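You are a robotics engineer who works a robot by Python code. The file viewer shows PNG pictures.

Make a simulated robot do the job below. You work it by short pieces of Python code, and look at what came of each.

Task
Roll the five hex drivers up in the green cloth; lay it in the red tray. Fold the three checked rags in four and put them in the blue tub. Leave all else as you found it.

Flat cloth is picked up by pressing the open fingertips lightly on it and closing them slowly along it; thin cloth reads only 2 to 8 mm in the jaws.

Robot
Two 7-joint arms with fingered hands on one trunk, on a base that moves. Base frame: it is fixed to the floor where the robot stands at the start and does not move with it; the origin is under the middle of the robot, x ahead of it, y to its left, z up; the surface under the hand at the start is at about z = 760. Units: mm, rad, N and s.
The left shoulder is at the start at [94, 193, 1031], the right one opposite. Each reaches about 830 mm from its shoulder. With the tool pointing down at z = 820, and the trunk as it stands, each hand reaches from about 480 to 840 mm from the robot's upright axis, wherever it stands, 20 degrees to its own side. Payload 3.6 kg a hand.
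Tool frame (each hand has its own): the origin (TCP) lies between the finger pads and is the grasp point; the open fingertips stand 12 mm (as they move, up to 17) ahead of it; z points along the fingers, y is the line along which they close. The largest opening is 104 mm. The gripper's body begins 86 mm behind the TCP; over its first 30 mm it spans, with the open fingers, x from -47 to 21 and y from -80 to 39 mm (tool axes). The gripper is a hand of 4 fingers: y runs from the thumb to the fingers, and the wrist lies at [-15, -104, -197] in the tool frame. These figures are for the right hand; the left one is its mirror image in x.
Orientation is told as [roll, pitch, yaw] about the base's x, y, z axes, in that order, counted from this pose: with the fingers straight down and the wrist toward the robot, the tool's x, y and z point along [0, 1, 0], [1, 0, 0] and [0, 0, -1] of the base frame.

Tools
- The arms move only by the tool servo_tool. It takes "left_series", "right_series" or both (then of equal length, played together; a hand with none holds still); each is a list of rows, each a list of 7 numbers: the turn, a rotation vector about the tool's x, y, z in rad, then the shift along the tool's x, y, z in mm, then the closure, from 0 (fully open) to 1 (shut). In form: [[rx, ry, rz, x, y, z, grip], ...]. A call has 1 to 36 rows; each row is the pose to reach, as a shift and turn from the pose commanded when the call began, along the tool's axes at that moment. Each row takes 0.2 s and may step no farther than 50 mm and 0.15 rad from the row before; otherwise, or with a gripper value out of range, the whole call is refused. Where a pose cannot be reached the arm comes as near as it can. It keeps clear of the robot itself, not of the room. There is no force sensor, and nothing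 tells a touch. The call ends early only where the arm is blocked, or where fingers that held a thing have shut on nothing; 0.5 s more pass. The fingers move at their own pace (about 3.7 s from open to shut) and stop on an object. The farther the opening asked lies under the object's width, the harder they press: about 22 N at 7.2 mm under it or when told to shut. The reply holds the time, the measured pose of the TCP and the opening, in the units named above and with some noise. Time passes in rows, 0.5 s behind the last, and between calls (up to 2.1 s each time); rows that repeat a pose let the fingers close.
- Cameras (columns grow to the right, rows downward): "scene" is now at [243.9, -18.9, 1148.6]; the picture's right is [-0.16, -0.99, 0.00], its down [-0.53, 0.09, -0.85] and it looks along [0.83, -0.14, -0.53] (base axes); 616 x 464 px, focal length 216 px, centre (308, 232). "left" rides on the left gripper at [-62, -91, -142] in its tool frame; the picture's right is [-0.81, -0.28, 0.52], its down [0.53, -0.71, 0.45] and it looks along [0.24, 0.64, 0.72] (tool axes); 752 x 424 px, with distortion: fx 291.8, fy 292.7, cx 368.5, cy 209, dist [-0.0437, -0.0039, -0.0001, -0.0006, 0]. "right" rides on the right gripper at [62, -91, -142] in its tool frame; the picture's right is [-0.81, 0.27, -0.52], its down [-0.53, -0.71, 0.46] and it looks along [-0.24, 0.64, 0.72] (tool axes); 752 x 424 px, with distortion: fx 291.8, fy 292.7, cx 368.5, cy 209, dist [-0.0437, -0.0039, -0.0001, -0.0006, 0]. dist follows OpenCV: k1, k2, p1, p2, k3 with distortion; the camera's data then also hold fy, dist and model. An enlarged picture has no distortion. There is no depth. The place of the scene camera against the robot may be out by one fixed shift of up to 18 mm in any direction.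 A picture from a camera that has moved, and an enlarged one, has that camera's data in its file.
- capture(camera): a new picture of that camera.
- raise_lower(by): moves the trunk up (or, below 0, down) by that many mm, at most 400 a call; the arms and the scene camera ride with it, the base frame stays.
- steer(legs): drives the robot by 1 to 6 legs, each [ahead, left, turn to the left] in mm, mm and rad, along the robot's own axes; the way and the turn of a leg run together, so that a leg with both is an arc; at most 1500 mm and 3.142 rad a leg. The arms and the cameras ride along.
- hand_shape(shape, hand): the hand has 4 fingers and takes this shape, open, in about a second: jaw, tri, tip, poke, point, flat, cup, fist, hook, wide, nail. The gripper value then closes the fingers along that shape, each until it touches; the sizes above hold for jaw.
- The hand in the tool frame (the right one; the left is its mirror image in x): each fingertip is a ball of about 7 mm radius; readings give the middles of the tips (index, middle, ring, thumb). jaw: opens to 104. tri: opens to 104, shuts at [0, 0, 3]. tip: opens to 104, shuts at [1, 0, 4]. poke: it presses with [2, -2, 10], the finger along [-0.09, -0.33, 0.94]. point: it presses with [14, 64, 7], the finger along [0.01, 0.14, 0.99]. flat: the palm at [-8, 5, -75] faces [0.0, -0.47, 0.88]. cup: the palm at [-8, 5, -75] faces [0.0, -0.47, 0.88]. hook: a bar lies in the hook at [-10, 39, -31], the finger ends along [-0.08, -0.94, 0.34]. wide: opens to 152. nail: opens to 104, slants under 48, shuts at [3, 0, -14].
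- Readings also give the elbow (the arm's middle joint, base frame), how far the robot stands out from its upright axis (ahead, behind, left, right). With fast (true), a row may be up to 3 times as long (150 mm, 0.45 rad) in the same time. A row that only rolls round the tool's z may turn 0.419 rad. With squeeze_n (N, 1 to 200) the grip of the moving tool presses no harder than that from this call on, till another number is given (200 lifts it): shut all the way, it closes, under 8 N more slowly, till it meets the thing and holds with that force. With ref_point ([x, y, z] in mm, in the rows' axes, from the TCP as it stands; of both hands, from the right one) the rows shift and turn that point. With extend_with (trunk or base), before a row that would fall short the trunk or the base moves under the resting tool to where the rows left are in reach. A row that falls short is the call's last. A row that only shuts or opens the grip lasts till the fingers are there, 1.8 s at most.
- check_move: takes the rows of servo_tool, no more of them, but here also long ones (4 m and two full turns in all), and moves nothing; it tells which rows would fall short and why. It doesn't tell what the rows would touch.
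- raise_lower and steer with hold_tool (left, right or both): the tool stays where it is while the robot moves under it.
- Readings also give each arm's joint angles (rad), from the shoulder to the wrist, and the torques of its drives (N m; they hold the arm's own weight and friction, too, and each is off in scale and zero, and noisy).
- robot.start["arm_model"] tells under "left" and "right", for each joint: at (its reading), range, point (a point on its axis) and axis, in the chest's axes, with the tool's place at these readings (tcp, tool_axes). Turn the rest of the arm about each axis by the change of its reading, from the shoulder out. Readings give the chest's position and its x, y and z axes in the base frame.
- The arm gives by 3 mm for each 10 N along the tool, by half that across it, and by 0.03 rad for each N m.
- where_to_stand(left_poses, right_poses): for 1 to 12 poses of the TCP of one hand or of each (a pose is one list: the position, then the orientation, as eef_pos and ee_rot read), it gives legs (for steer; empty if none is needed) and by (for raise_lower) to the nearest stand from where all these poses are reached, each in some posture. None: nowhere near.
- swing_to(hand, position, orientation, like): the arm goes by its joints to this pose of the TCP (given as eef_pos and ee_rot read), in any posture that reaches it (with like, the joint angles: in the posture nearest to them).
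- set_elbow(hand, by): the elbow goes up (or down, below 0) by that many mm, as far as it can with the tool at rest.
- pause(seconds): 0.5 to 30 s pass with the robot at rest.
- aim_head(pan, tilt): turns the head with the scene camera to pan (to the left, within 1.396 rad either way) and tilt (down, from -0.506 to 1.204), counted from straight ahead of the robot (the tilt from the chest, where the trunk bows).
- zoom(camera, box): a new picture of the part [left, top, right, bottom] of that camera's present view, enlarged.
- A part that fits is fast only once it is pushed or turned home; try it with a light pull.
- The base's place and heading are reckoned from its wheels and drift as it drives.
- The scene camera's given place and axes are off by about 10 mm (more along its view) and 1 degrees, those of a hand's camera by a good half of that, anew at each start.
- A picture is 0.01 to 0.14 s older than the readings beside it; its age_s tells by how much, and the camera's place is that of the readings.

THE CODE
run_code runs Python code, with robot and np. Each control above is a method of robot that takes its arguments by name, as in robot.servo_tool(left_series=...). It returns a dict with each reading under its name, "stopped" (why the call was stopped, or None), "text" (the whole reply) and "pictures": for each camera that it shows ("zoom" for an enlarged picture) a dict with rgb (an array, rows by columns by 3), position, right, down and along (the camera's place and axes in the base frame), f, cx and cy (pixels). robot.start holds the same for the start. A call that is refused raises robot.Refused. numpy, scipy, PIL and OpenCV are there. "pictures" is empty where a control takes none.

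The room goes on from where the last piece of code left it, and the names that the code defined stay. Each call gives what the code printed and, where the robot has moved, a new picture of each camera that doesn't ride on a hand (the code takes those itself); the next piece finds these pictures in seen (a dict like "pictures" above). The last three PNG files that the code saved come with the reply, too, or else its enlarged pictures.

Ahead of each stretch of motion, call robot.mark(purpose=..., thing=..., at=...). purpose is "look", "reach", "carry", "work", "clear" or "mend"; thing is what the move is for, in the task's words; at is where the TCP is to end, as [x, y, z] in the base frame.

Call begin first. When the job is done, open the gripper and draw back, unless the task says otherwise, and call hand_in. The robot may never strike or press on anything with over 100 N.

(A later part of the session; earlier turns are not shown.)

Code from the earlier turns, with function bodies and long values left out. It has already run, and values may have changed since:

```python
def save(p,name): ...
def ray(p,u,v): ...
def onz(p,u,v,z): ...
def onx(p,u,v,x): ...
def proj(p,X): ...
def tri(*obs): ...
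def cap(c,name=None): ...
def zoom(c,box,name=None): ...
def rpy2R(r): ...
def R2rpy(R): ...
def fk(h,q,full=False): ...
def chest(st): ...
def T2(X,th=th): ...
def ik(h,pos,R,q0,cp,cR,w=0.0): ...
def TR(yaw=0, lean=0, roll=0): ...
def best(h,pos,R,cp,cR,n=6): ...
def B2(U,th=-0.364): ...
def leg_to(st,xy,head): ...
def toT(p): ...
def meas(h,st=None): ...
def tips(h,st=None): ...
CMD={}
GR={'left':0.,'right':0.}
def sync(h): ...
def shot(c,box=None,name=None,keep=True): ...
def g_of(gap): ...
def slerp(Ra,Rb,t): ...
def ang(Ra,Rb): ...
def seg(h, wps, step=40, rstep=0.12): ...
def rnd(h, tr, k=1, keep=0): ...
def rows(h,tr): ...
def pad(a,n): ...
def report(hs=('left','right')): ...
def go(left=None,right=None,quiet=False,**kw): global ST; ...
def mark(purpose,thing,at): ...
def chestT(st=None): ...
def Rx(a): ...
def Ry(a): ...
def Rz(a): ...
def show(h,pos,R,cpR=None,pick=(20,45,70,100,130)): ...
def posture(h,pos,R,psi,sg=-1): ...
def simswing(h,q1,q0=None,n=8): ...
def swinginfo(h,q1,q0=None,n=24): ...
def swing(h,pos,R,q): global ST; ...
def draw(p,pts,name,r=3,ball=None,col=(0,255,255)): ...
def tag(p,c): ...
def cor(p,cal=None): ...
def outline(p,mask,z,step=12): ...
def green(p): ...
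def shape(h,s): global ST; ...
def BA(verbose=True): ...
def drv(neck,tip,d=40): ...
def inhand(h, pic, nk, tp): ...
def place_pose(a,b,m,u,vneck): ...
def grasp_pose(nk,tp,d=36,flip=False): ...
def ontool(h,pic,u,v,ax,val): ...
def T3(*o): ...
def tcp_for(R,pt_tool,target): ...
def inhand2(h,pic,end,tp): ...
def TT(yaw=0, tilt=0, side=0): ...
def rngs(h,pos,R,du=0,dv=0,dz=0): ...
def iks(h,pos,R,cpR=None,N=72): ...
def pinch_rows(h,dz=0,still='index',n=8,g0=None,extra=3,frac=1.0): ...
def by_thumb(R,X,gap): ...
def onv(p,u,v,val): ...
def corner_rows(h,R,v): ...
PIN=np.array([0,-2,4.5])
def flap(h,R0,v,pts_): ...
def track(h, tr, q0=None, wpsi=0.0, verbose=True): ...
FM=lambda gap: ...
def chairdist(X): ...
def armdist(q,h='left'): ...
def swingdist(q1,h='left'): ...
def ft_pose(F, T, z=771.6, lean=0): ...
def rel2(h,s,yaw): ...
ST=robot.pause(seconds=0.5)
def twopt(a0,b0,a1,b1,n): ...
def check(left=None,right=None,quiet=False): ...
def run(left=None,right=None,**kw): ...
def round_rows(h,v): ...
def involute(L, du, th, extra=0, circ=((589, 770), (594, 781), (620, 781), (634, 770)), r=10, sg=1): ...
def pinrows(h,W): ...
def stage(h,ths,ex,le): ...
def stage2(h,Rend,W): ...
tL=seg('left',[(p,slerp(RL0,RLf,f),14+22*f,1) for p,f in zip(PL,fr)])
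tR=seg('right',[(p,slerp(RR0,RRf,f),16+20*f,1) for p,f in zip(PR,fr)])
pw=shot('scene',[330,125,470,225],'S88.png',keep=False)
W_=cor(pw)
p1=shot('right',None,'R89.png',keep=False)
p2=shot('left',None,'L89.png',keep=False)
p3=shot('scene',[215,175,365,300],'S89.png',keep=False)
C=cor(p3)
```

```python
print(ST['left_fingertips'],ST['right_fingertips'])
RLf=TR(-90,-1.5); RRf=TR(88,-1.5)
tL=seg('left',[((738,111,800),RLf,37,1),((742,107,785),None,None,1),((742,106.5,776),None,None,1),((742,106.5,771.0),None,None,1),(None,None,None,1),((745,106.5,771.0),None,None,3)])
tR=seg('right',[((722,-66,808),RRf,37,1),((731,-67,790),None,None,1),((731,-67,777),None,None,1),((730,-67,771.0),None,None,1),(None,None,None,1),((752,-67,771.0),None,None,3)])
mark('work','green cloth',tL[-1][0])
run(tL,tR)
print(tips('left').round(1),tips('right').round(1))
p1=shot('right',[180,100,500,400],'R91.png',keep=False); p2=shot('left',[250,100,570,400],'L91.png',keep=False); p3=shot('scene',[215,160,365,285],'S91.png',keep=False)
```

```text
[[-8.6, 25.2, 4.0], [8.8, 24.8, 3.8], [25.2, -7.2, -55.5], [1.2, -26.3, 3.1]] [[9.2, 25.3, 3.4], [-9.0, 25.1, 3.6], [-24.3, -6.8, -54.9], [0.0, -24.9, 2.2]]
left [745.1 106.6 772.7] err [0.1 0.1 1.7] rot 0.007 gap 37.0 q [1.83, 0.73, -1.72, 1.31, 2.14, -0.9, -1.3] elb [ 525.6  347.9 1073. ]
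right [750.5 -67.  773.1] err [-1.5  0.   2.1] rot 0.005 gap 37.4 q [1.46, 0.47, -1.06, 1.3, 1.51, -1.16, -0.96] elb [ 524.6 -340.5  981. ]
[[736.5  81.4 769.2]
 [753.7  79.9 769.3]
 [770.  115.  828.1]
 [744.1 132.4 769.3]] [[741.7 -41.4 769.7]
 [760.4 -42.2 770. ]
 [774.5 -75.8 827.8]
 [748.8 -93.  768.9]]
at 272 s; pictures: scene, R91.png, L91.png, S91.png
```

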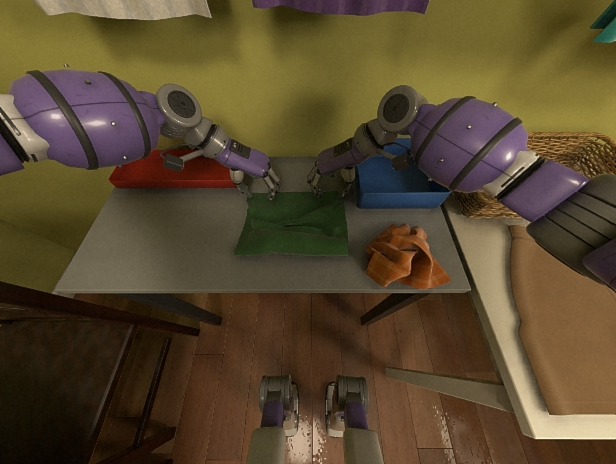

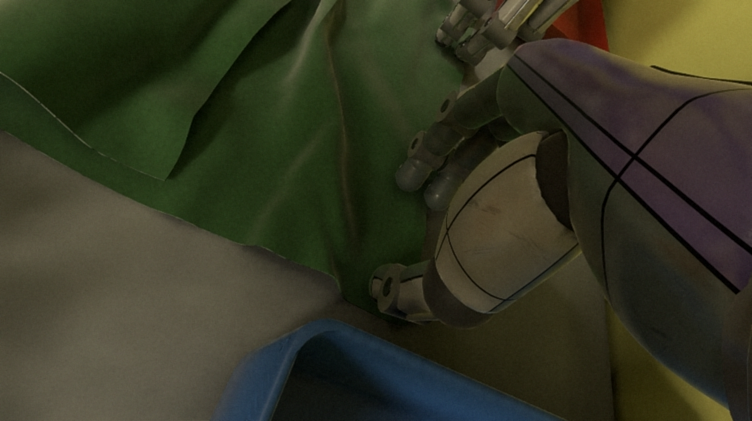

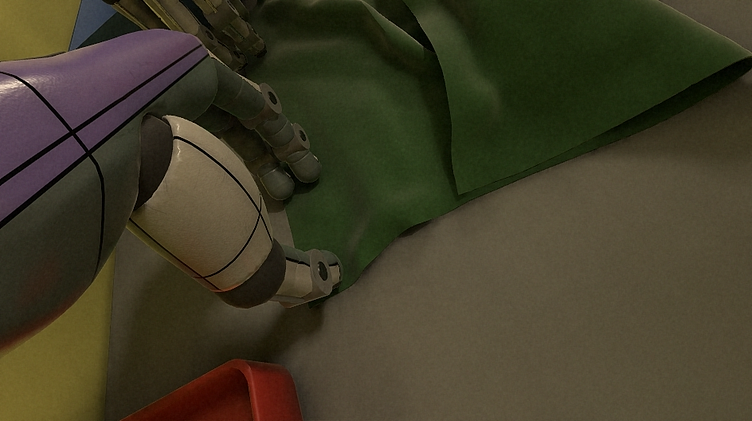

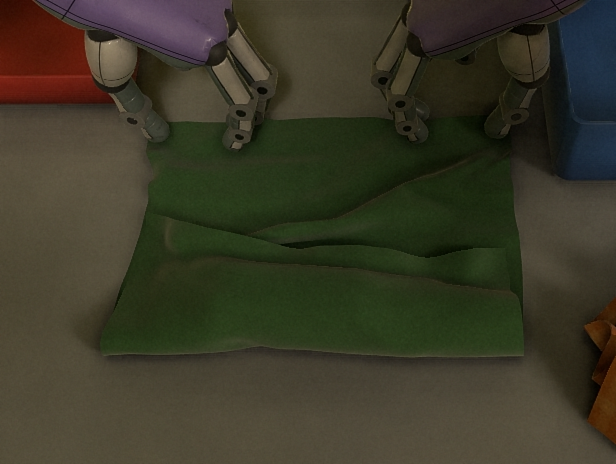

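```python
tL=pinch_rows('left',dz=0.4,still='index',n=8,g0=37,extra=1); tR=pinch_rows('right',dz=0.7,still='index',n=8,g0=37,extra=1)
mark('reach','green cloth',tL[-1][0])
run(tL,tR,squeeze_n=12)
print(ST['left_fingertips'],ST['right_fingertips'])
p1=shot('right',[180,100,500,400],'R92.png',keep=False); p2=shot('left',[250,100,570,400],'L92.png',keep=False); p3=shot('scene',[215,160,365,285],'S92.png',keep=False)
```

```text
left [745.1  87.7 771.5] err [ 0.1 -0.3  0.1] rot 0.003 gap 7.4 q [1.83, 0.7, -1.72, 1.32, 2.13, -0.88, -1.26] elb [ 530.6  340.2 1070. ]
right [752.1 -48.7 771.8] err [-0.5 -0.2  0.1] rot 0.002 gap 8.5 q [1.46, 0.42, -1.07, 1.28, 1.49, -1.15, -0.94] elb [ 529.5 -328.   979. ]
[[-7.6, 9.4, 2.9], [8.5, 7.5, 1.8], [24.4, -4.9, -64.3], [-0.8, -3.4, 0.3]] [[8.6, 9.2, 2.8], [-10.0, 7.2, 1.9], [-24.5, -4.9, -64.6], [1.2, -2.6, 0.1]]
at 274 s; pictures: scene, R92.png, L92.png, S92.png
```

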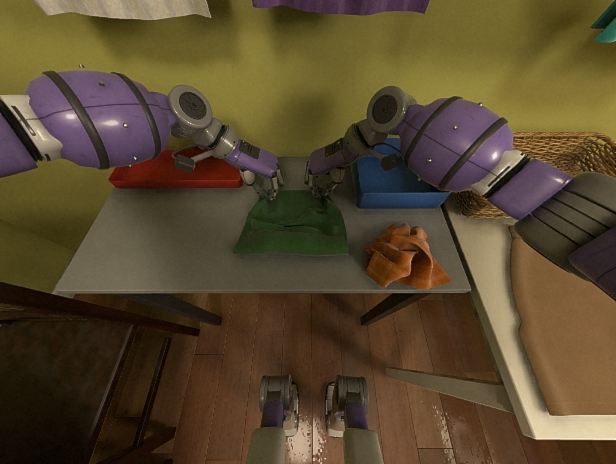

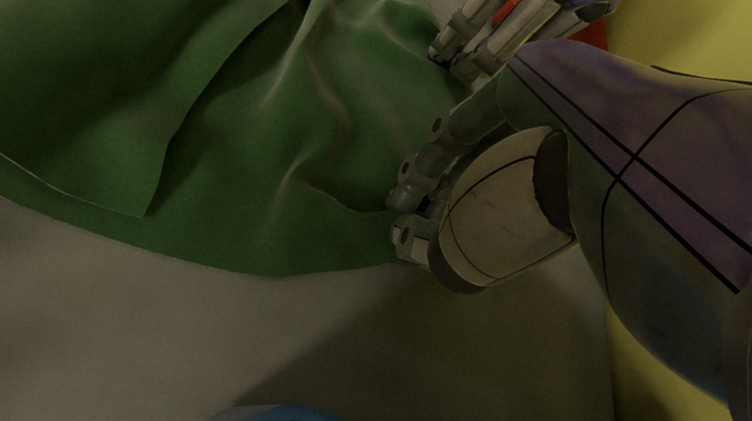

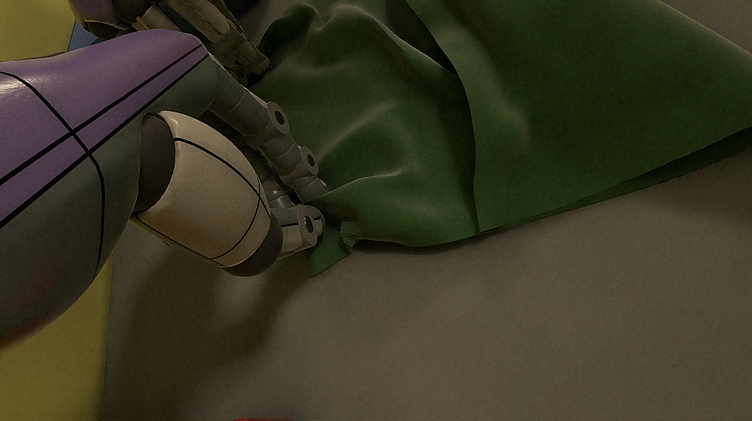

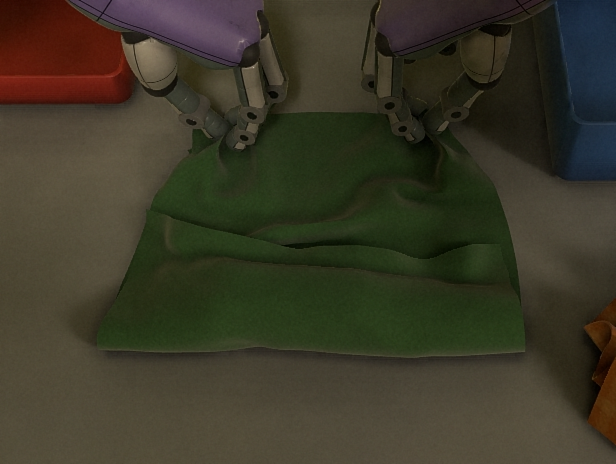

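```python
CF=((637,770),(622,781),(597,781),(592,770))
def stageF(h,ths,ex,Rs):
    s=1 if h=='left' else -1; W=[]
    for th,e,R in zip(ths,ex,Rs):
        L={'left':LL,'right':LR}[h]; du={'left':9,'right':-9}[h]*(1-0.45*th/240)
        u,z=involute(L,du,th,e,circ=CF,r=11,sg=-1); W.append(((u,{'left':88,'right':-49}[h]+6*th/240,z),R))
    return W
LL,LR=99,124
WL=stageF('left',[9,20],[0,0],[TT(-90,-3),TT(-90,-6)]); WR=stageF('right',[8,17],[0,1],[TT(88,-3),TT(88,-6)])
print([np.round(w[0]) for w in WL+WR])
tL=pinrows('left',WL); tR=pinrows('right',WR)
mark('work','green cloth',tL[-1][0])
run(tL,tR,squeeze_n=9)
print(ST['left_fingertips'],ST['right_fingertips'])
p1=shot('right',[130,80,500,424],'R93.png',keep=False); p2=shot('left',[250,80,620,424],'L93.png',keep=False); p3=shot('scene',[215,160,365,285],'S93.png',keep=False)
```

```text
[array([744.,  88., 774.]), array([739.,  88., 792.]), array([751., -49., 776.]), array([748., -49., 795.])]
left [737.7  86.  796.7] err [-0.6 -0.5  0. ] rot 0.002 gap 5.2 q [1.9, 0.78, -1.76, 1.53, 1.99, -0.78, -1.13] elb [ 518.4  361.2 1091. ]
right [746.6 -46.5 800. ] err [-1.   0.1  0.4] rot 0.002 gap 6.7 q [1.48, 0.5, -1.1, 1.48, 1.4, -1.1, -0.81] elb [ 525.6 -348.7  989. ]
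[[-8.5, 7.9, 3.6], [9.6, 6.2, 2.0], [24.4, -4.9, -64.3], [-0.6, -4.7, 0.6]] [[8.6, 9.3, 3.0], [-8.8, 6.7, 2.3], [-24.5, -4.9, -64.6], [1.3, -3.1, -0.4]]
at 275 s; pictures: scene, R93.png, L93.png, S93.png
```

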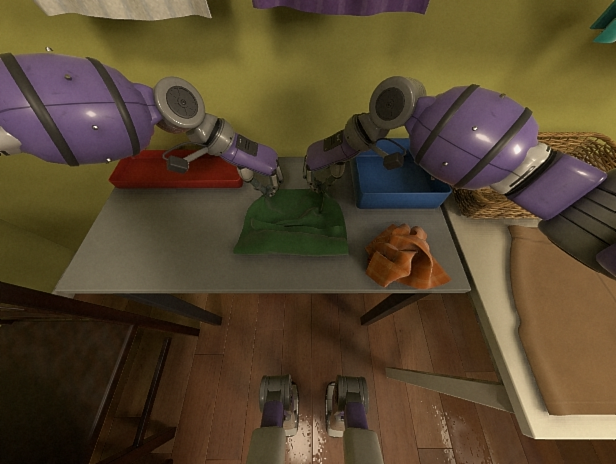

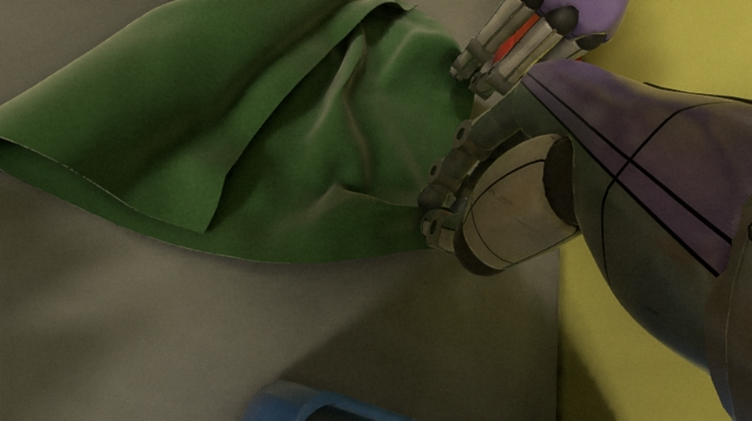

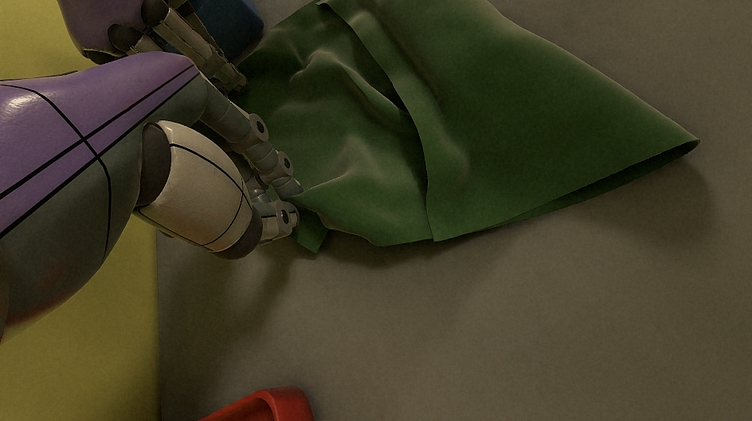

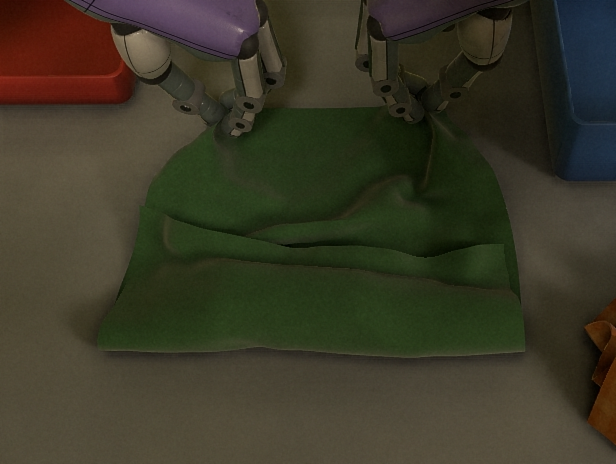

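```python
TH=[30,42,54,66,78,90,102,114,126,138,150,162,174,186,198,210,225,240]
for tmax in (-15,-35):
  for h in ('left','right'):
    s=1 if h=='left' else -1
    Rs=[TT(-90 if s>0 else 88,-6+(tmax+6)*min(1,(i+1)/14)) for i in range(len(TH))]
    ex=np.interp(TH,[20,78,240],[0,6 if s>0 else 12,6 if s>0 else 12])
    W=stageF(h,TH,ex,Rs); t=pinrows(h,W); o=track(h,t,verbose=False)
    print(tmax,h,check(*((t,None) if s>0 else (None,t))))
    for w,x in list(zip(W,o))[1::2]: print('  ',np.round(w[0]),x[0],x[1].round(2).tolist(),x[3].round())
```

```text
-15 left True
   [722.  89. 824.] 98 [1.96, 0.85, -1.76, 1.67, 1.93, -0.78, -1.03] [ 506.  379. 1108.]
   [692.  90. 849.] 98 [2.03, 0.95, -1.78, 1.86, 1.85, -0.76, -0.9] [ 487.  398. 1123.]
   [655.  90. 858.] 98 [2.05, 1.04, -1.81, 2.04, 1.73, -0.72, -0.77] [ 465.  416. 1129.]
   [620.  91. 850.] 98 [2.03, 1.11, -1.82, 2.19, 1.57, -0.69, -0.65] [ 445.  429. 1125.]
   [593.  91. 831.] 98 [1.93, 1.16, -1.82, 2.28, 1.39, -0.65, -0.56] [ 429.  437. 1112.]
   [579.  92. 809.] 98 [1.82, 1.18, -1.79, 2.3, 1.24, -0.62, -0.51] [ 420.  440. 1097.]
   [576.  93. 789.] 98 [1.72, 1.18, -1.76, 2.29, 1.14, -0.59, -0.49] [ 416.  439. 1084.]
   [579.  93. 780.] 98 [1.68, 1.17, -1.75, 2.26, 1.13, -0.58, -0.5] [ 417.  437. 1079.]
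   [585.  94. 773.] 98 [1.67, 1.15, -1.74, 2.23, 1.15, -0.57, -0.53] [ 420.  435. 1075.]
-15 right True
   [726. -48. 842.] 66 [1.54, 0.57, -1.12, 1.67, 1.4, -1.13, -0.66] [ 525. -370. 1010.]
   [688. -47. 876.] 66 [1.55, 0.64, -1.09, 1.89, 1.36, -1.17, -0.5] [ 517. -389. 1017.]
   [641. -47. 889.] 66 [1.51, 0.7, -1.07, 2.11, 1.28, -1.2, -0.35] [ 503. -405. 1014.]
   [594. -46. 879.] 66 [1.43, 0.75, -1.08, 2.3, 1.15, -1.2, -0.22] [ 485. -416. 1002.]
   [556. -46. 851.] 66 [1.33, 0.78, -1.14, 2.41, 0.97, -1.17, -0.15] [ 464. -424.  985.]
   [537. -45. 818.] 66 [1.23, 0.8, -1.22, 2.44, 0.8, -1.12, -0.14] [ 445. -428.  970.]
   [534. -44. 786.] 66 [1.17, 0.81, -1.27, 2.39, 0.68, -1.04, -0.16] [ 432. -429.  960.]
   [541. -44. 764.] 66 [1.14, 0.8, -1.29, 2.32, 0.67, -0.98, -0.2] [ 427. -427.  954.]
   [559. -43. 746.] 66 [1.13, 0.77, -1.28, 2.23, 0.7, -0.93, -0.27] [ 428. -421.  948.]
-35 left True
   [722.  89. 824.] 98 [1.96, 0.88, -1.76, 1.72, 1.87, -0.73, -1.0] [ 501.  384. 1108.]
   [692.  90. 849.] 98 [2.02, 0.99, -1.79, 1.94, 1.71, -0.68, -0.84] [ 477.  407. 1122.]
   [655.  90. 858.] 98 [2.04, 1.09, -1.82, 2.15, 1.48, -0.63, -0.65] [ 451.  426. 1126.]
   [620.  91. 850.] 98 [1.98, 1.18, -1.84, 2.32, 1.18, -0.59, -0.46] [ 425.  440. 1119.]
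   [593.  91. 831.] 98 [1.81, 1.24, -1.8, 2.42, 0.84, -0.58, -0.3] [ 404.  448. 1101.]
   [579.  92. 809.] 98 [1.59, 1.26, -1.72, 2.45, 0.54, -0.56, -0.19] [ 388.  450. 1080.]
   [576.  93. 789.] 98 [1.4, 1.26, -1.64, 2.43, 0.29, -0.54, -0.11] [ 377.  450. 1062.]
   [579.  93. 780.] 98 [1.37, 1.24, -1.63, 2.4, 0.27, -0.52, -0.11] [ 377.  448. 1057.]
   [585.  94. 773.] 98 [1.37, 1.23, -1.63, 2.37, 0.28, -0.5, -0.12] [ 380.  446. 1054.]
out of reach
18 rows: right hand would fall short: row 10, 11, 12, 13, 14 (row 10: joint 4 at its end (1 is at the shoulder); short by 18.0 mm and 0.035 rad; another posture of the arm reaches the last pose; with extend_with the robot looks for a place
-35 right False
   [726. -48. 842.] 66 [1.53, 0.59, -1.12, 1.72, 1.35, -1.1, -0.65] [ 521. -375. 1007.]
   [688. -47. 876.] 66 [1.52, 0.67, -1.09, 1.97, 1.25, -1.13, -0.48] [ 509. -396. 1012.]
   [641. -47. 889.] 66 [1.46, 0.73, -1.07, 2.22, 1.1, -1.16, -0.32] [ 493. -412. 1007.]
   [594. -46. 879.] 66 [1.37, 0.78, -1.11, 2.43, 0.88, -1.18, -0.19] [ 472. -423.  993.]
at 275 s; pictures: scene
```

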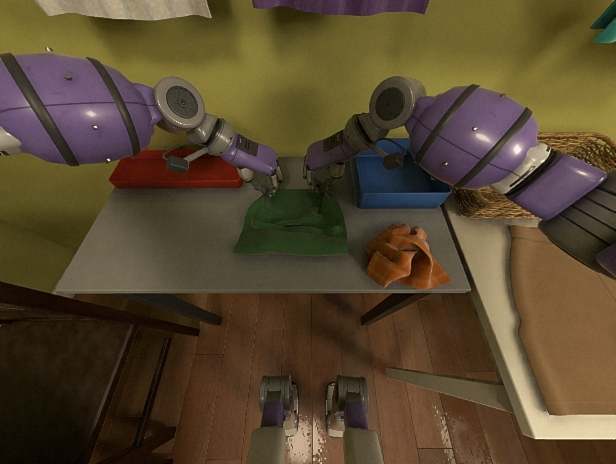

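```python
T_={}
for h in ('left','right'):
    s=1 if h=='left' else -1
    Rs=[TT(-90 if s>0 else 88,-6+(-18+6)*min(1,(i+1)/14)) for i in range(len(TH))]
    ex=np.interp(TH,[20,78,240],[0,6 if s>0 else 12,6 if s>0 else 12])
    T_[h]=pinrows(h,stageF(h,TH,ex,Rs)[:7])
mark('work','green cloth',T_['left'][-1][0])
run(T_['left'],T_['right'])
p1=shot('right',None,'R94.png',keep=False); p2=shot('left',None,'L94.png',keep=False); p3=shot('scene',[215,160,365,285],'S94.png',keep=False)
```

```text
left [636.9  88.2 860.6] err [ 0.6 -0.3  0.4] rot 0.008 gap 5.2 q [2.11, 1.08, -1.89, 2.14, 1.63, -0.66, -0.68] elb [ 455.3  422.8 1136. ]
right [614.7 -44.2 890.7] err [-0.7  0.2  0.1] rot 0.004 gap 6.7 q [1.48, 0.74, -1.09, 2.24, 1.19, -1.19, -0.27] elb [ 493.9 -414.3 1011. ]
at 277 s; pictures: scene, R94.png, L94.png, S94.png
```

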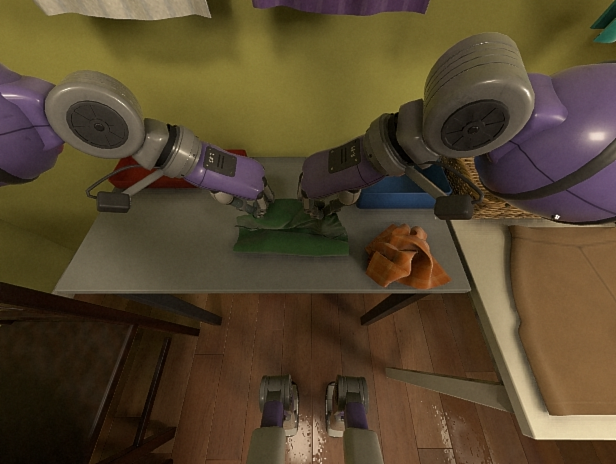

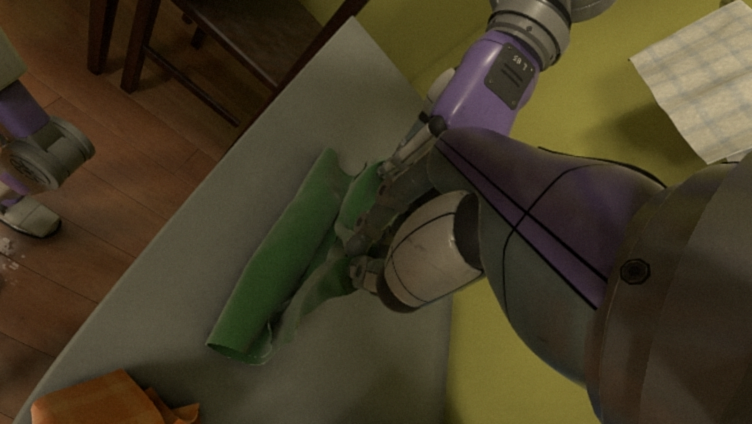

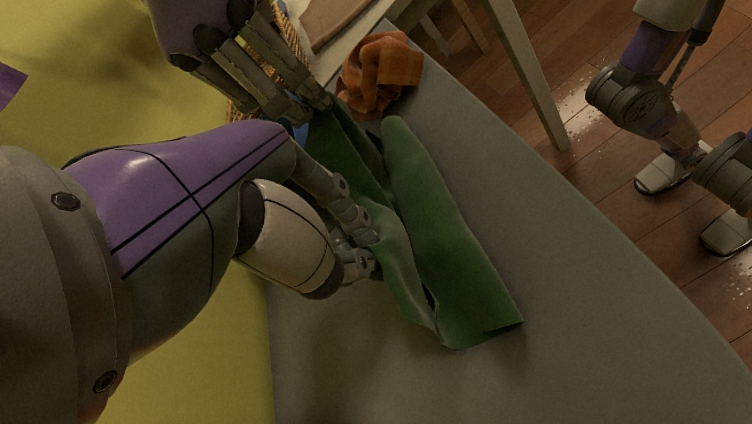

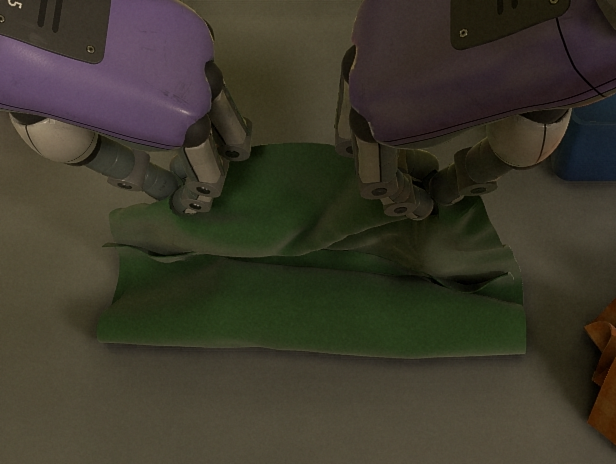

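```python
z1=shot('right',[170,120,450,380],'R95.png',keep=False); z2=shot('left',[290,80,570,370],'L95.png',keep=False)
C=cor(p3)
for a in [(98,342),(180,347),(250,348),(330,353),(420,358),(526,353)]: print(a,onz(C,*a,771).round())
for a in [(180,259),(250,263),(330,268),(400,276),(480,294)]: print(a,onz(C,*a,785).round())
```

```text
(98, 342) [591. 143. 771.]
(180, 347) [588.  96. 771.]
(250, 348) [588.  56. 771.]
(330, 353) [585.  11. 771.]
(420, 358) [582. -40. 771.]
(526, 353) [585. -99. 771.]
(180, 259) [637.  99. 785.]
(250, 263) [635.  58. 785.]
(330, 268) [632.  12. 785.]
(400, 276) [627. -29. 785.]
(480, 294) [615. -74. 785.]
at 277 s; pictures: R95.png, L95.png
```

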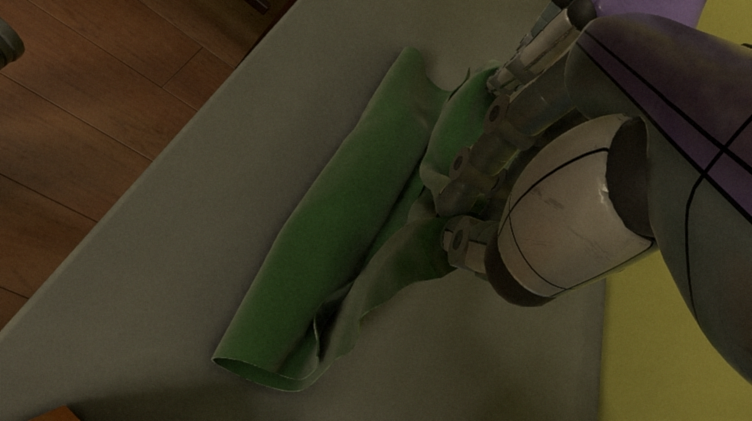

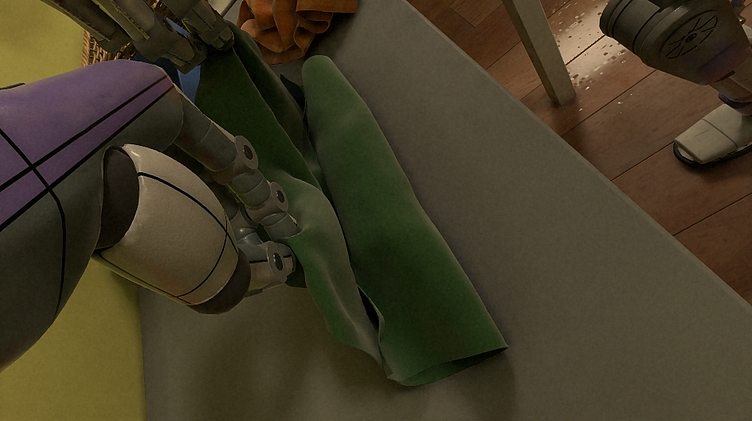

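```python
def contF(ths,exL,exR,tilts):
    T={}
    for h,ex in (('left',exL),('right',exR)):
        T[h]=pinrows(h,stageF(h,ths,ex,[TT(-90 if h=='left' else 88,t) for t in tilts]))
    return T
T_=contF([106,111],[15,22],[16,19],[-12.5,-13])
print([t[0].round() for t in T_['left']+T_['right']])
mark('work','green cloth',T_['left'][-1][0])
run(T_['left'],T_['right'])
z1=shot('right',[170,120,450,380],'R96.png',keep=False); z2=shot('left',[290,80,570,370],'L96.png',keep=False); p3=shot('scene',[215,160,365,285],'S96.png',keep=False)
```

```text
[array([628.,  89., 867.]), array([618.,  89., 871.]), array([606., -44., 892.]), array([596., -44., 892.])]
left [617.9  88.7 871.5] err [ 0.2 -0.1  0.1] rot 0.003 gap 5.2 q [2.13, 1.13, -1.89, 2.24, 1.56, -0.67, -0.61] elb [ 441.   432.3 1139. ]
right [594.9 -44.7 891.9] err [-0.7 -0.5 -0. ] rot 0.003 gap 6.7 q [1.46, 0.76, -1.09, 2.32, 1.13, -1.2, -0.2] elb [ 488.  -418.7 1009. ]
at 278 s; pictures: scene, R96.png, L96.png, S96.png
```

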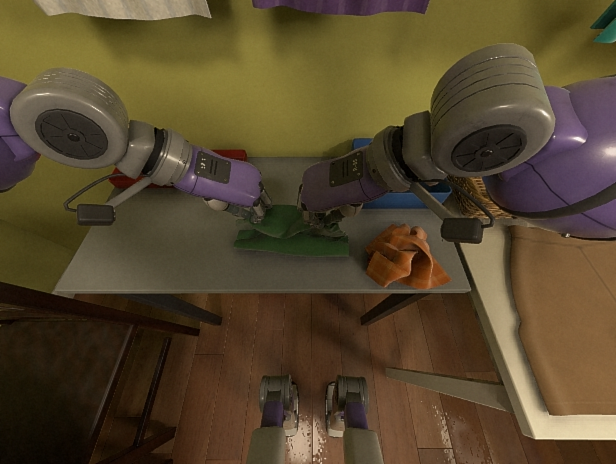

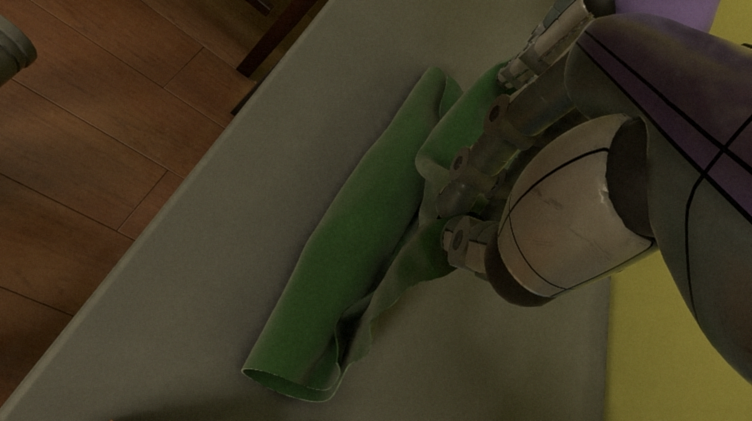

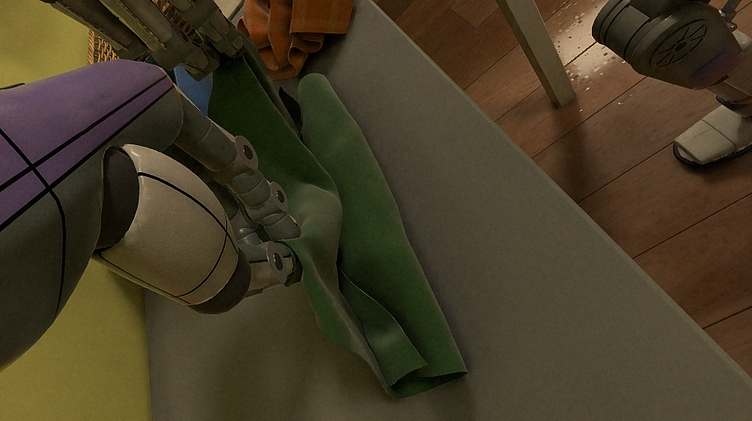

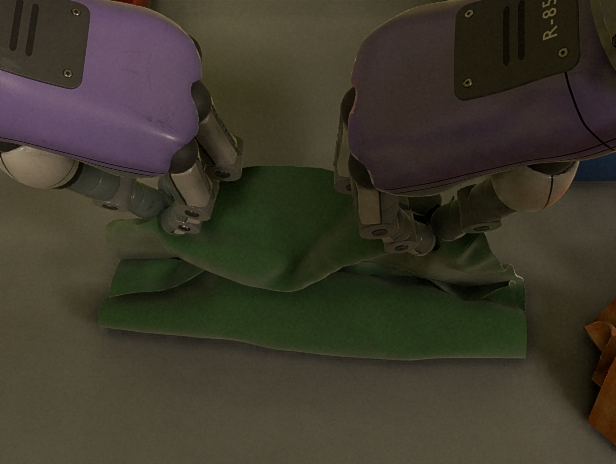

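```python
ths=[121,133,145,157,169,181,193,204]
T_=contF(ths,[20,19,18,17,17,16,16,16],[19,19,18,17,17,16,16,16],[-13]*8)
print([(t[0]+t[1]@PIN).round().tolist() for t in T_['left']]); print([(t[0]+t[1]@PIN).round().tolist() for t in T_['right']])
o=track('right',T_['right']); o=track('left',T_['left'][-1:]); print(check(T_['left'],T_['right']))
```

```text
[[604.0, 91.0, 858.0], [589.0, 91.0, 845.0], [577.0, 92.0, 830.0], [571.0, 92.0, 817.0], [566.0, 92.0, 804.0], [566.0, 93.0, 791.0], [567.0, 93.0, 784.0], [569.0, 93.0, 778.0]]
[[578.0, -46.0, 878.0], [558.0, -46.0, 863.0], [543.0, -45.0, 845.0], [535.0, -45.0, 827.0], [530.0, -45.0, 809.0], [529.0, -44.0, 791.0], [531.0, -44.0, 778.0], [535.0, -44.0, 768.0]]
66 [1.41, 0.76, -1.09, 2.38, 1.08, -1.21, -0.17] step 0.06 [ 480. -420.  999.]
66 [1.35, 0.78, -1.13, 2.43, 0.99, -1.2, -0.14] step 0.08 [ 469. -423.  990.]
66 [1.3, 0.79, -1.17, 2.45, 0.91, -1.17, -0.12] step 0.09 [ 459. -426.  981.]
66 [1.26, 0.8, -1.2, 2.45, 0.84, -1.14, -0.12] step 0.07 [ 449. -428.  974.]
66 [1.22, 0.8, -1.24, 2.44, 0.78, -1.1, -0.13] step 0.06 [ 441. -429.  967.]
66 [1.18, 0.81, -1.26, 2.4, 0.74, -1.06, -0.15] step 0.04 [ 435. -429.  961.]
66 [1.16, 0.8, -1.27, 2.37, 0.72, -1.03, -0.17] step 0.03 [ 431. -428.  958.]
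66 [1.15, 0.8, -1.28, 2.33, 0.71, -1.0, -0.19] step 0.03 [ 429. -427.  955.]
102 [1.82, 1.15, -1.92, 2.27, 1.14, -0.53, -0.46] step 0.42 [ 426.  436. 1093.]
True
at 278 s; pictures: scene
```

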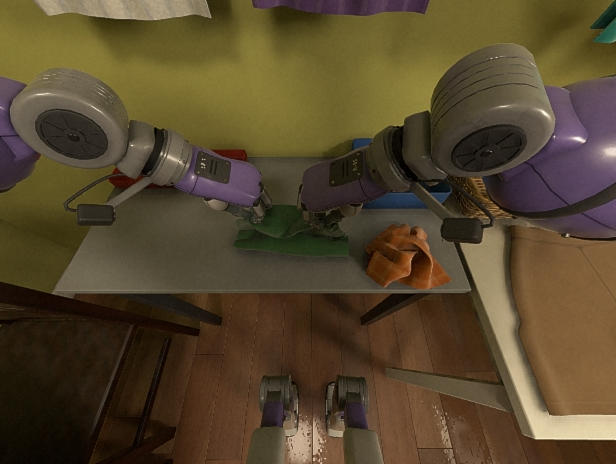

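```python
mark('work','green cloth',T_['left'][5][0])
go(left=T_['left'][:6],right=T_['right'][:6])
z1=shot('right',[150,60,470,400],'R97.png',keep=False); z2=shot('left',[240,60,560,400],'L97.png',keep=False); p3=shot('scene',[215,190,365,315],'S97.png',keep=False)
```

```text
left [564.9  90.4 795.6] err [-0.2 -0.1 -0.1] rot 0.004 gap 5.2 q [1.94, 1.16, -2.0, 2.31, 1.14, -0.52, -0.41] elb [ 428.4  437.2 1107. ]
right [527.8 -42.9 795. ] err [-0.5 -0.4 -0.3] rot 0.001 gap 6.7 q [1.17, 0.81, -1.25, 2.4, 0.74, -1.06, -0.16] elb [ 432.1 -429.3  960. ]
at 280 s; pictures: scene, R97.png, L97.png, S97.png
```

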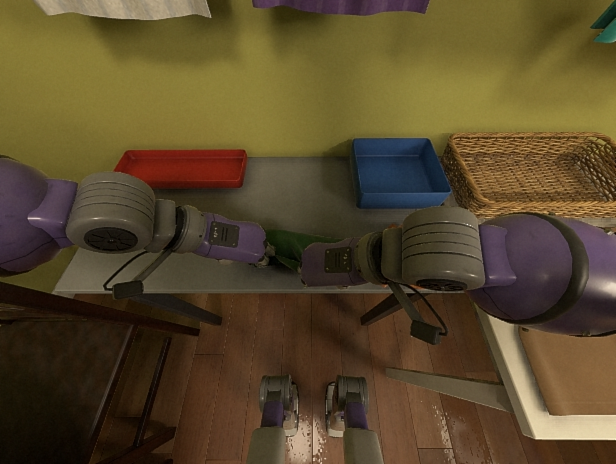

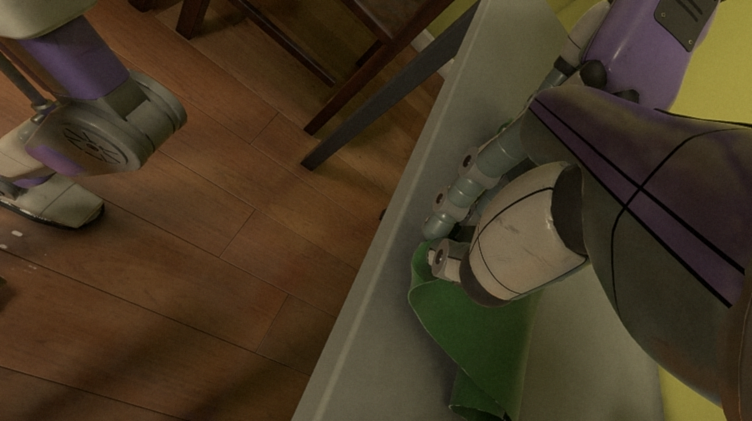

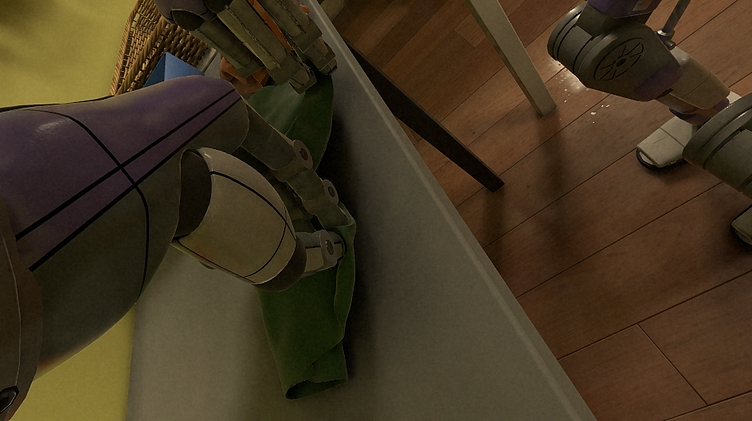

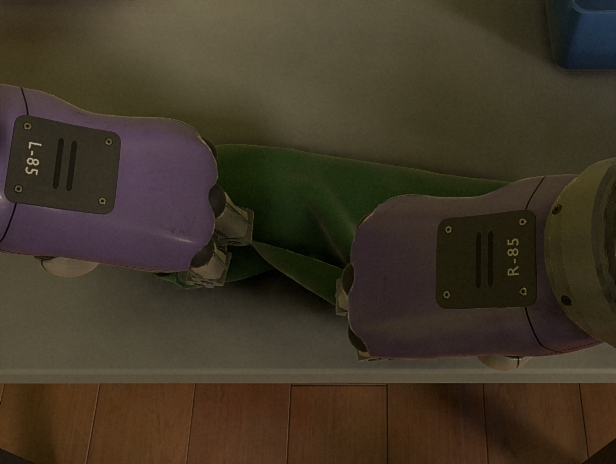

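```python
tL=pinrows('left',[((565,93,788),TT(-90,-20)),((564,94,784),TT(-90,-27)),((564,95,780),TT(-90,-34)),((564,95,777),TT(-90,-41))])
tR=pinrows('right',[((529,-45,786),TT(88,-19)),((529,-46,781),TT(88,-25)),((530,-47,777),TT(88,-31)),((530,-47,776),TT(88,-37))])
o=track('left',tL); o=track('right',tR); print(check(tL,tR))
```

```text
102 [1.8, 1.21, -1.93, 2.37, 0.84, -0.52, -0.28] step 0.3 [ 411.  444. 1093.]
102 [1.68, 1.24, -1.88, 2.42, 0.5, -0.51, -0.13] step 0.33 [ 396.  448. 1082.]
102 [1.51, 1.26, -1.8, 2.44, 0.18, -0.52, -0.0] step 0.32 [ 380.  450. 1069.]
102 [1.31, 1.27, -1.7, 2.44, -0.13, -0.53, 0.11] step 0.31 [ 365.  451. 1055.]
66 [1.15, 0.82, -1.32, 2.44, 0.55, -1.04, -0.12] step 0.19 [ 426. -433.  958.]
66 [1.12, 0.84, -1.38, 2.46, 0.35, -1.01, -0.08] step 0.2 [ 417. -436.  956.]
62 [1.01, 0.84, -1.36, 2.47, 0.17, -1.0, -0.12] step 0.18 [ 395. -436.  942.]
58 [0.91, 0.84, -1.35, 2.48, -0.01, -0.97, -0.14] step 0.18 [ 376. -436.  932.]
True
at 280 s; pictures: scene
```

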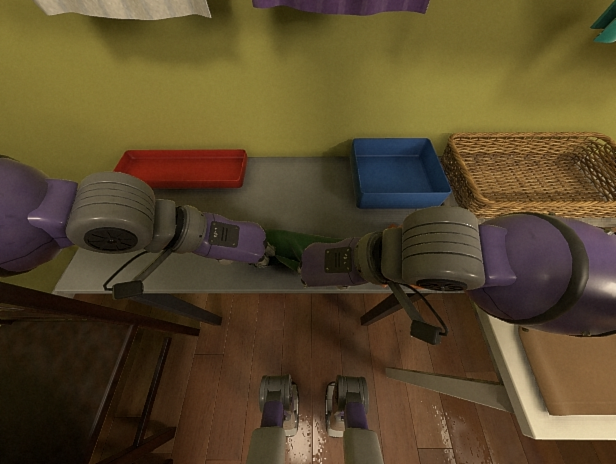

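```python
tL+= [(tL[-1][0]+[0,5,0],tL[-1][1],g_of(12)),(tL[-1][0]+[0,10,0],tL[-1][1],g_of(22)),(tL[-1][0]+[0,10,0],tL[-1][1],g_of(24))]
tR+= [(tR[-1][0]+[0,-5,0],tR[-1][1],g_of(12)),(tR[-1][0]+[0,-10,0],tR[-1][1],g_of(22)),(tR[-1][0]+[0,-10,0],tR[-1][1],g_of(24))]
mark('work','green cloth',tL[-1][0])
run(tL,tR)
print(ST['left_fingertips'],ST['right_fingertips'])
z1=shot('right',[150,60,470,400],'R98.png',keep=False); z2=shot('left',[240,60,560,400],'L98.png',keep=False); p3=shot('scene',[215,190,365,315],'S98.png',keep=False)
```

```text
left [561.3 102.9 780.4] err [ 0.2 -0.1  0. ] rot 0.002 gap 24.1 q [1.35, 1.3, -1.74, 2.44, -0.14, -0.49, 0.13] elb [ 360.6  455.2 1064. ]
right [526.7 -55.3 780.1] err [-0.6 -0.3  0.5] rot 0.006 gap 22.2 q [0.88, 0.87, -1.32, 2.49, 0.01, -0.96, -0.16] elb [ 368.2 -444.   938. ]
[[-8.1, 19.6, 4.0], [8.8, 19.7, 4.1], [25.5, -6.9, -55.6], [0.1, -20.8, 3.3]] [[9.5, 18.6, 4.1], [-8.7, 19.1, 3.3], [-24.8, -6.7, -55.9], [0.2, -19.0, 3.1]]
at 282 s; pictures: scene, R98.png, L98.png, S98.png
```

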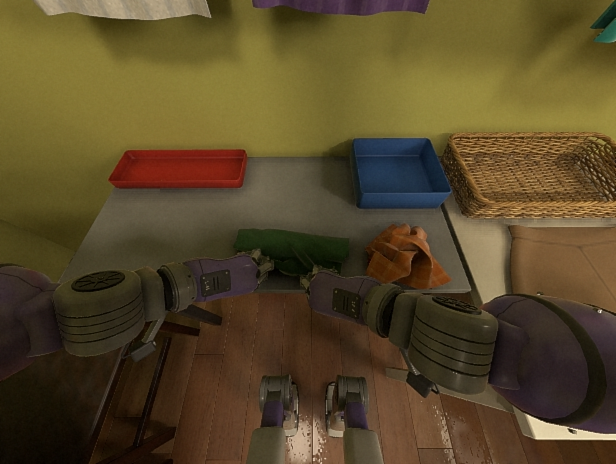

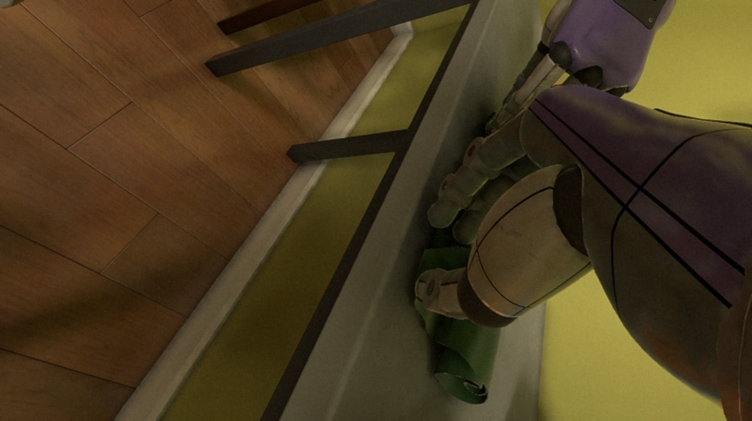

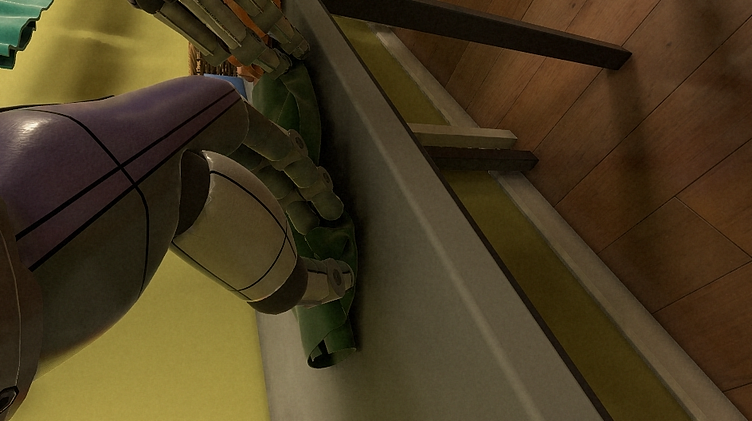

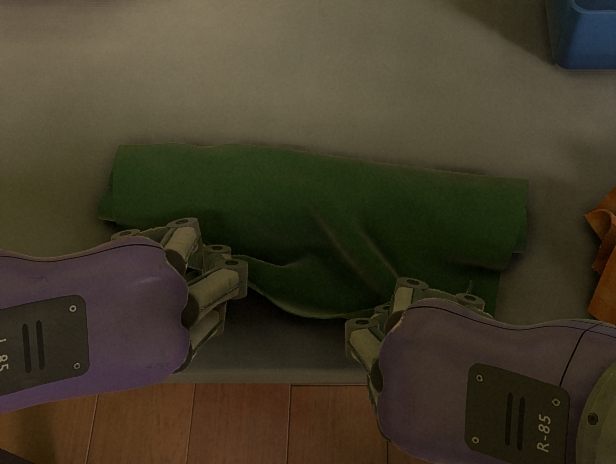

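```python
print(np.round(robot.start['arm_model']['left']['range'],2).tolist())
def show(h,pos,R,step=3):
    o=[x for x in iks(h,np.array(pos,float),R,N=36)]
    print(h,pos,len(o))
    for x in o[::step]: print('   ',x[0],np.round(x[1],2).tolist(),'margin',round(x[2],2),x[3].round())
show('left',(610,20,774),TR(-189),2)
show('left',(827,319,778),TR(0,-10),3)
show('right',(610,20,774),TR(171),2)
```

```text
[[-1.15, 2.97], [-0.4, 2.57], [-2.57, 2.57], [0.03, 2.51], [-2.86, 2.86], [-2.01, 2.01], [-3.0, 3.0]]
left (610, 20, 774) 16
    70 [1.58, 0.31, -1.37, 1.42, 1.61, -1.91, -2.14] margin 0.1 [551. 229. 996.]
    80 [1.69, 0.32, -1.54, 1.42, 1.74, -1.79, -2.15] margin 0.21 [ 564.  233. 1024.]
    90 [1.81, 0.31, -1.71, 1.42, 1.86, -1.68, -2.18] margin 0.33 [ 574.  231. 1052.]
    100 [1.92, 0.29, -1.88, 1.42, 1.99, -1.57, -2.22] margin 0.44 [ 583.  225. 1080.]
    110 [2.02, 0.25, -2.04, 1.42, 2.12, -1.46, -2.28] margin 0.52 [ 590.  214. 1107.]
    120 [2.12, 0.19, -2.2, 1.42, 2.26, -1.37, -2.35] margin 0.37 [ 594.  198. 1133.]
    130 [2.2, 0.12, -2.35, 1.42, 2.41, -1.28, -2.43] margin 0.22 [ 595.  179. 1156.]
    140 [2.28, 0.04, -2.49, 1.42, 2.57, -1.21, -2.53] margin 0.08 [ 594.  156. 1176.]
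left (827, 319, 778) 55
    -90 [1.77, -0.34, 1.73, 1.49, -0.41, -1.13, -1.55] margin 0.06 [ 570.   86. 1042.]
    -80 [1.65, -0.35, 1.56, 1.49, 2.8, 1.17, 1.72] margin 0.06 [ 557.   84. 1013.]
    -50 [1.31, -0.26, 1.06, 1.49, -0.1, -1.25, -1.04] margin 0.14 [511. 107. 935.]
    -20 [1.06, -0.03, 0.62, 1.49, 0.15, -1.24, -0.66] margin 0.37 [461. 170. 886.]
    0 [0.95, 0.17, 0.36, 1.49, -2.83, 1.18, 2.74] margin 0.03 [433. 226. 875.]
    20 [0.89, 0.39, 0.11, 1.49, 0.46, -1.09, -0.15] margin 0.79 [413. 285. 886.]
    40 [0.9, 0.62, -0.16, 1.49, 0.58, -0.97, 0.1] margin 1.02 [403. 340. 915.]
    60 [0.99, 0.84, -0.49, 1.49, 0.67, -0.83, 0.35] margin 1.02 [405. 384. 959.]
    70 [1.09, 0.93, -0.7, 1.49, -2.44, 0.75, -2.66] margin 0.34 [410. 401. 985.]
    90 [1.44, 1.06, -1.25, 1.49, 0.71, -0.59, 0.78] margin 1.02 [ 428.  421. 1042.]
    100 [1.68, 1.08, -1.59, 1.49, -2.46, 0.51, -2.18] margin 0.4 [ 441.  423. 1071.]
    120 [2.1, 1.0, -2.23, 1.49, 0.49, -0.37, 1.45] margin 0.34 [ 471.  412. 1126.]
    120 [-1.04, 2.14, 0.92, 1.49, -2.65, 0.37, -1.7] margin 0.11 [ 471.  412. 1126.]
    130 [-0.9, 2.22, 0.67, 1.49, 0.3, -0.32, 1.78] margin 0.25 [ 487.  399. 1150.]
    150 [-0.75, 2.42, 0.29, 1.49, -0.22, -0.31, 2.59] margin 0.14 [ 520.  361. 1187.]
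    220 [2.26, -0.04, 2.51, 1.49, -0.68, -0.8, -2.18] margin 0.06 [ 595.  167. 1170.]
    230 [2.18, -0.13, 2.37, 1.49, 2.5, 0.87, 1.1] margin 0.2 [ 595.  143. 1150.]
    250 [2.0, -0.26, 2.07, 1.49, -0.54, -1.01, -1.8] margin 0.14 [ 588.  106. 1100.]
    260 [1.89, -0.31, 1.9, 1.49, 2.66, 1.07, 1.47] margin 0.09 [ 580.   93. 1071.]
right (610, 20, 774) 22
    40 [1.36, -0.0, -0.97, 1.23, 1.28, -2.01, -1.88] margin 0.0 [ 525. -198.  945.]
    50 [1.44, 0.04, -1.12, 1.23, 1.43, -1.9, -1.86] margin 0.1 [ 539. -211.  962.]
    60 [1.53, 0.08, -1.27, 1.23, 1.58, -1.8, -1.85] margin 0.21 [ 552. -220.  982.]
    70 [1.62, 0.1, -1.42, 1.23, 1.71, -1.7, -1.86] margin 0.31 [ 564. -226. 1004.]
    80 [1.72, 0.11, -1.58, 1.23, 1.85, -1.59, -1.88] margin 0.41 [ 575. -228. 1028.]
    90 [1.82, 0.1, -1.73, 1.23, 1.99, -1.5, -1.92] margin 0.5 [ 583. -226. 1052.]
    100 [1.91, 0.08, -1.89, 1.23, 2.14, -1.41, -1.97] margin 0.48 [ 589. -220. 1077.]
    110 [2.0, 0.04, -2.04, 1.23, 2.29, -1.32, -2.03] margin 0.44 [ 593. -210. 1100.]
    120 [2.08, -0.01, -2.18, 1.23, 2.46, -1.25, -2.11] margin 0.38 [ 595. -196. 1123.]
    130 [2.16, -0.07, -2.33, 1.23, 2.63, -1.19, -2.2] margin 0.23 [ 593. -180. 1143.]
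    140 [2.22, -0.14, -2.46, 1.23, 2.81, -1.15, -2.3] margin 0.05 [ 590. -161. 1160.]
at 282 s; pictures: none, as the robot has not moved
```

```python
tL=seg('left',[((557,105,789),TT(-90,-34),None,1),((555,106,801),TT(-91,-26),None,1),((556,107,815),TT(-94,-18),30,1),((560,108,829),TT(-99,-11),37,1),((568,110,842),TT(-106,-5),44,1),((578,112,852),TT(-114,0),51,1),((588,114,860),TT(-123,0),58,1)],rstep=0.2)
tR=seg('right',[((523,-61,788),TT(88,-29),None,1),((522,-72,801),TT(87,-21),None,1),((526,-90,819),TT(85,-13),None,1),((536,-115,842),TT(80,-7),None,1),((550,-142,865),TT(74,-2),None,1),((565,-166,882),TT(67,0),None,1),((578,-182,890),TT(60,0),None,1)])
def fixrot(h,tr,mx=0.145):
    # split rows whose turn or shift is too long
    out=[]; p,R=CMD[h]; g=GR[h]
    for p2,R2,g2 in tr:
        n=int(max(1,np.ceil(ang(R,R2)/mx),np.ceil(np.linalg.norm(p2-p)/49)))
        for i in range(1,n+1): t=i/n; out.append((p+(p2-p)*t,slerp(R,R2,t),g+(g2-g)*t))
        p,R,g=p2,R2,g2
    return out
def resample(h,tr,mx=0.135,step=45,n=None):
    # even rows along the same path, as few as the limits allow
    K=[(CMD[h][0],CMD[h][1],GR[h])]+list(tr); s=[0]
    for a,b in zip(K,K[1:]): s.append(s[-1]+max(ang(a[1],b[1])/mx,np.linalg.norm(b[0]-a[0])/step,abs(b[2]-a[2])/0.08,1e-6))
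    n=n or int(np.ceil(s[-1]-1e-6)); out=[]
    for x in np.linspace(0,s[-1],n+1)[1:]:
        i=min(max(np.searchsorted(s,x-1e-9)-1,0),len(K)-2); t=(x-s[i])/(s[i+1]-s[i]); a,b=K[i],K[i+1]
        out.append((a[0]+(b[0]-a[0])*t,slerp(a[1],b[1],t),a[2]+(b[2]-a[2])*t))
    return out
tL=resample('left',tL); tR=resample('right',tR); print(len(tL),len(tR))
mark('clear','green cloth',tL[-1][0])
run(tL,tR)
p1=shot('right',None,'R99.png',keep=False); p2=shot('left',None,'L99.png',keep=False); p3=shot('scene',[215,190,365,315],'S99.png',keep=False)
```

```text
8 8
8 rows: right hand would fall short: row 2, 3, 4 (row 2: joint 4 at its end (1 is at the shoulder); short by 14.0 mm and 0.105 rad; another posture of the arm reaches the last pose; with extend_with the robot looks for a place from which 
NOT RUN
at 282 s; pictures: scene, R99.png, L99.png, S99.png
```

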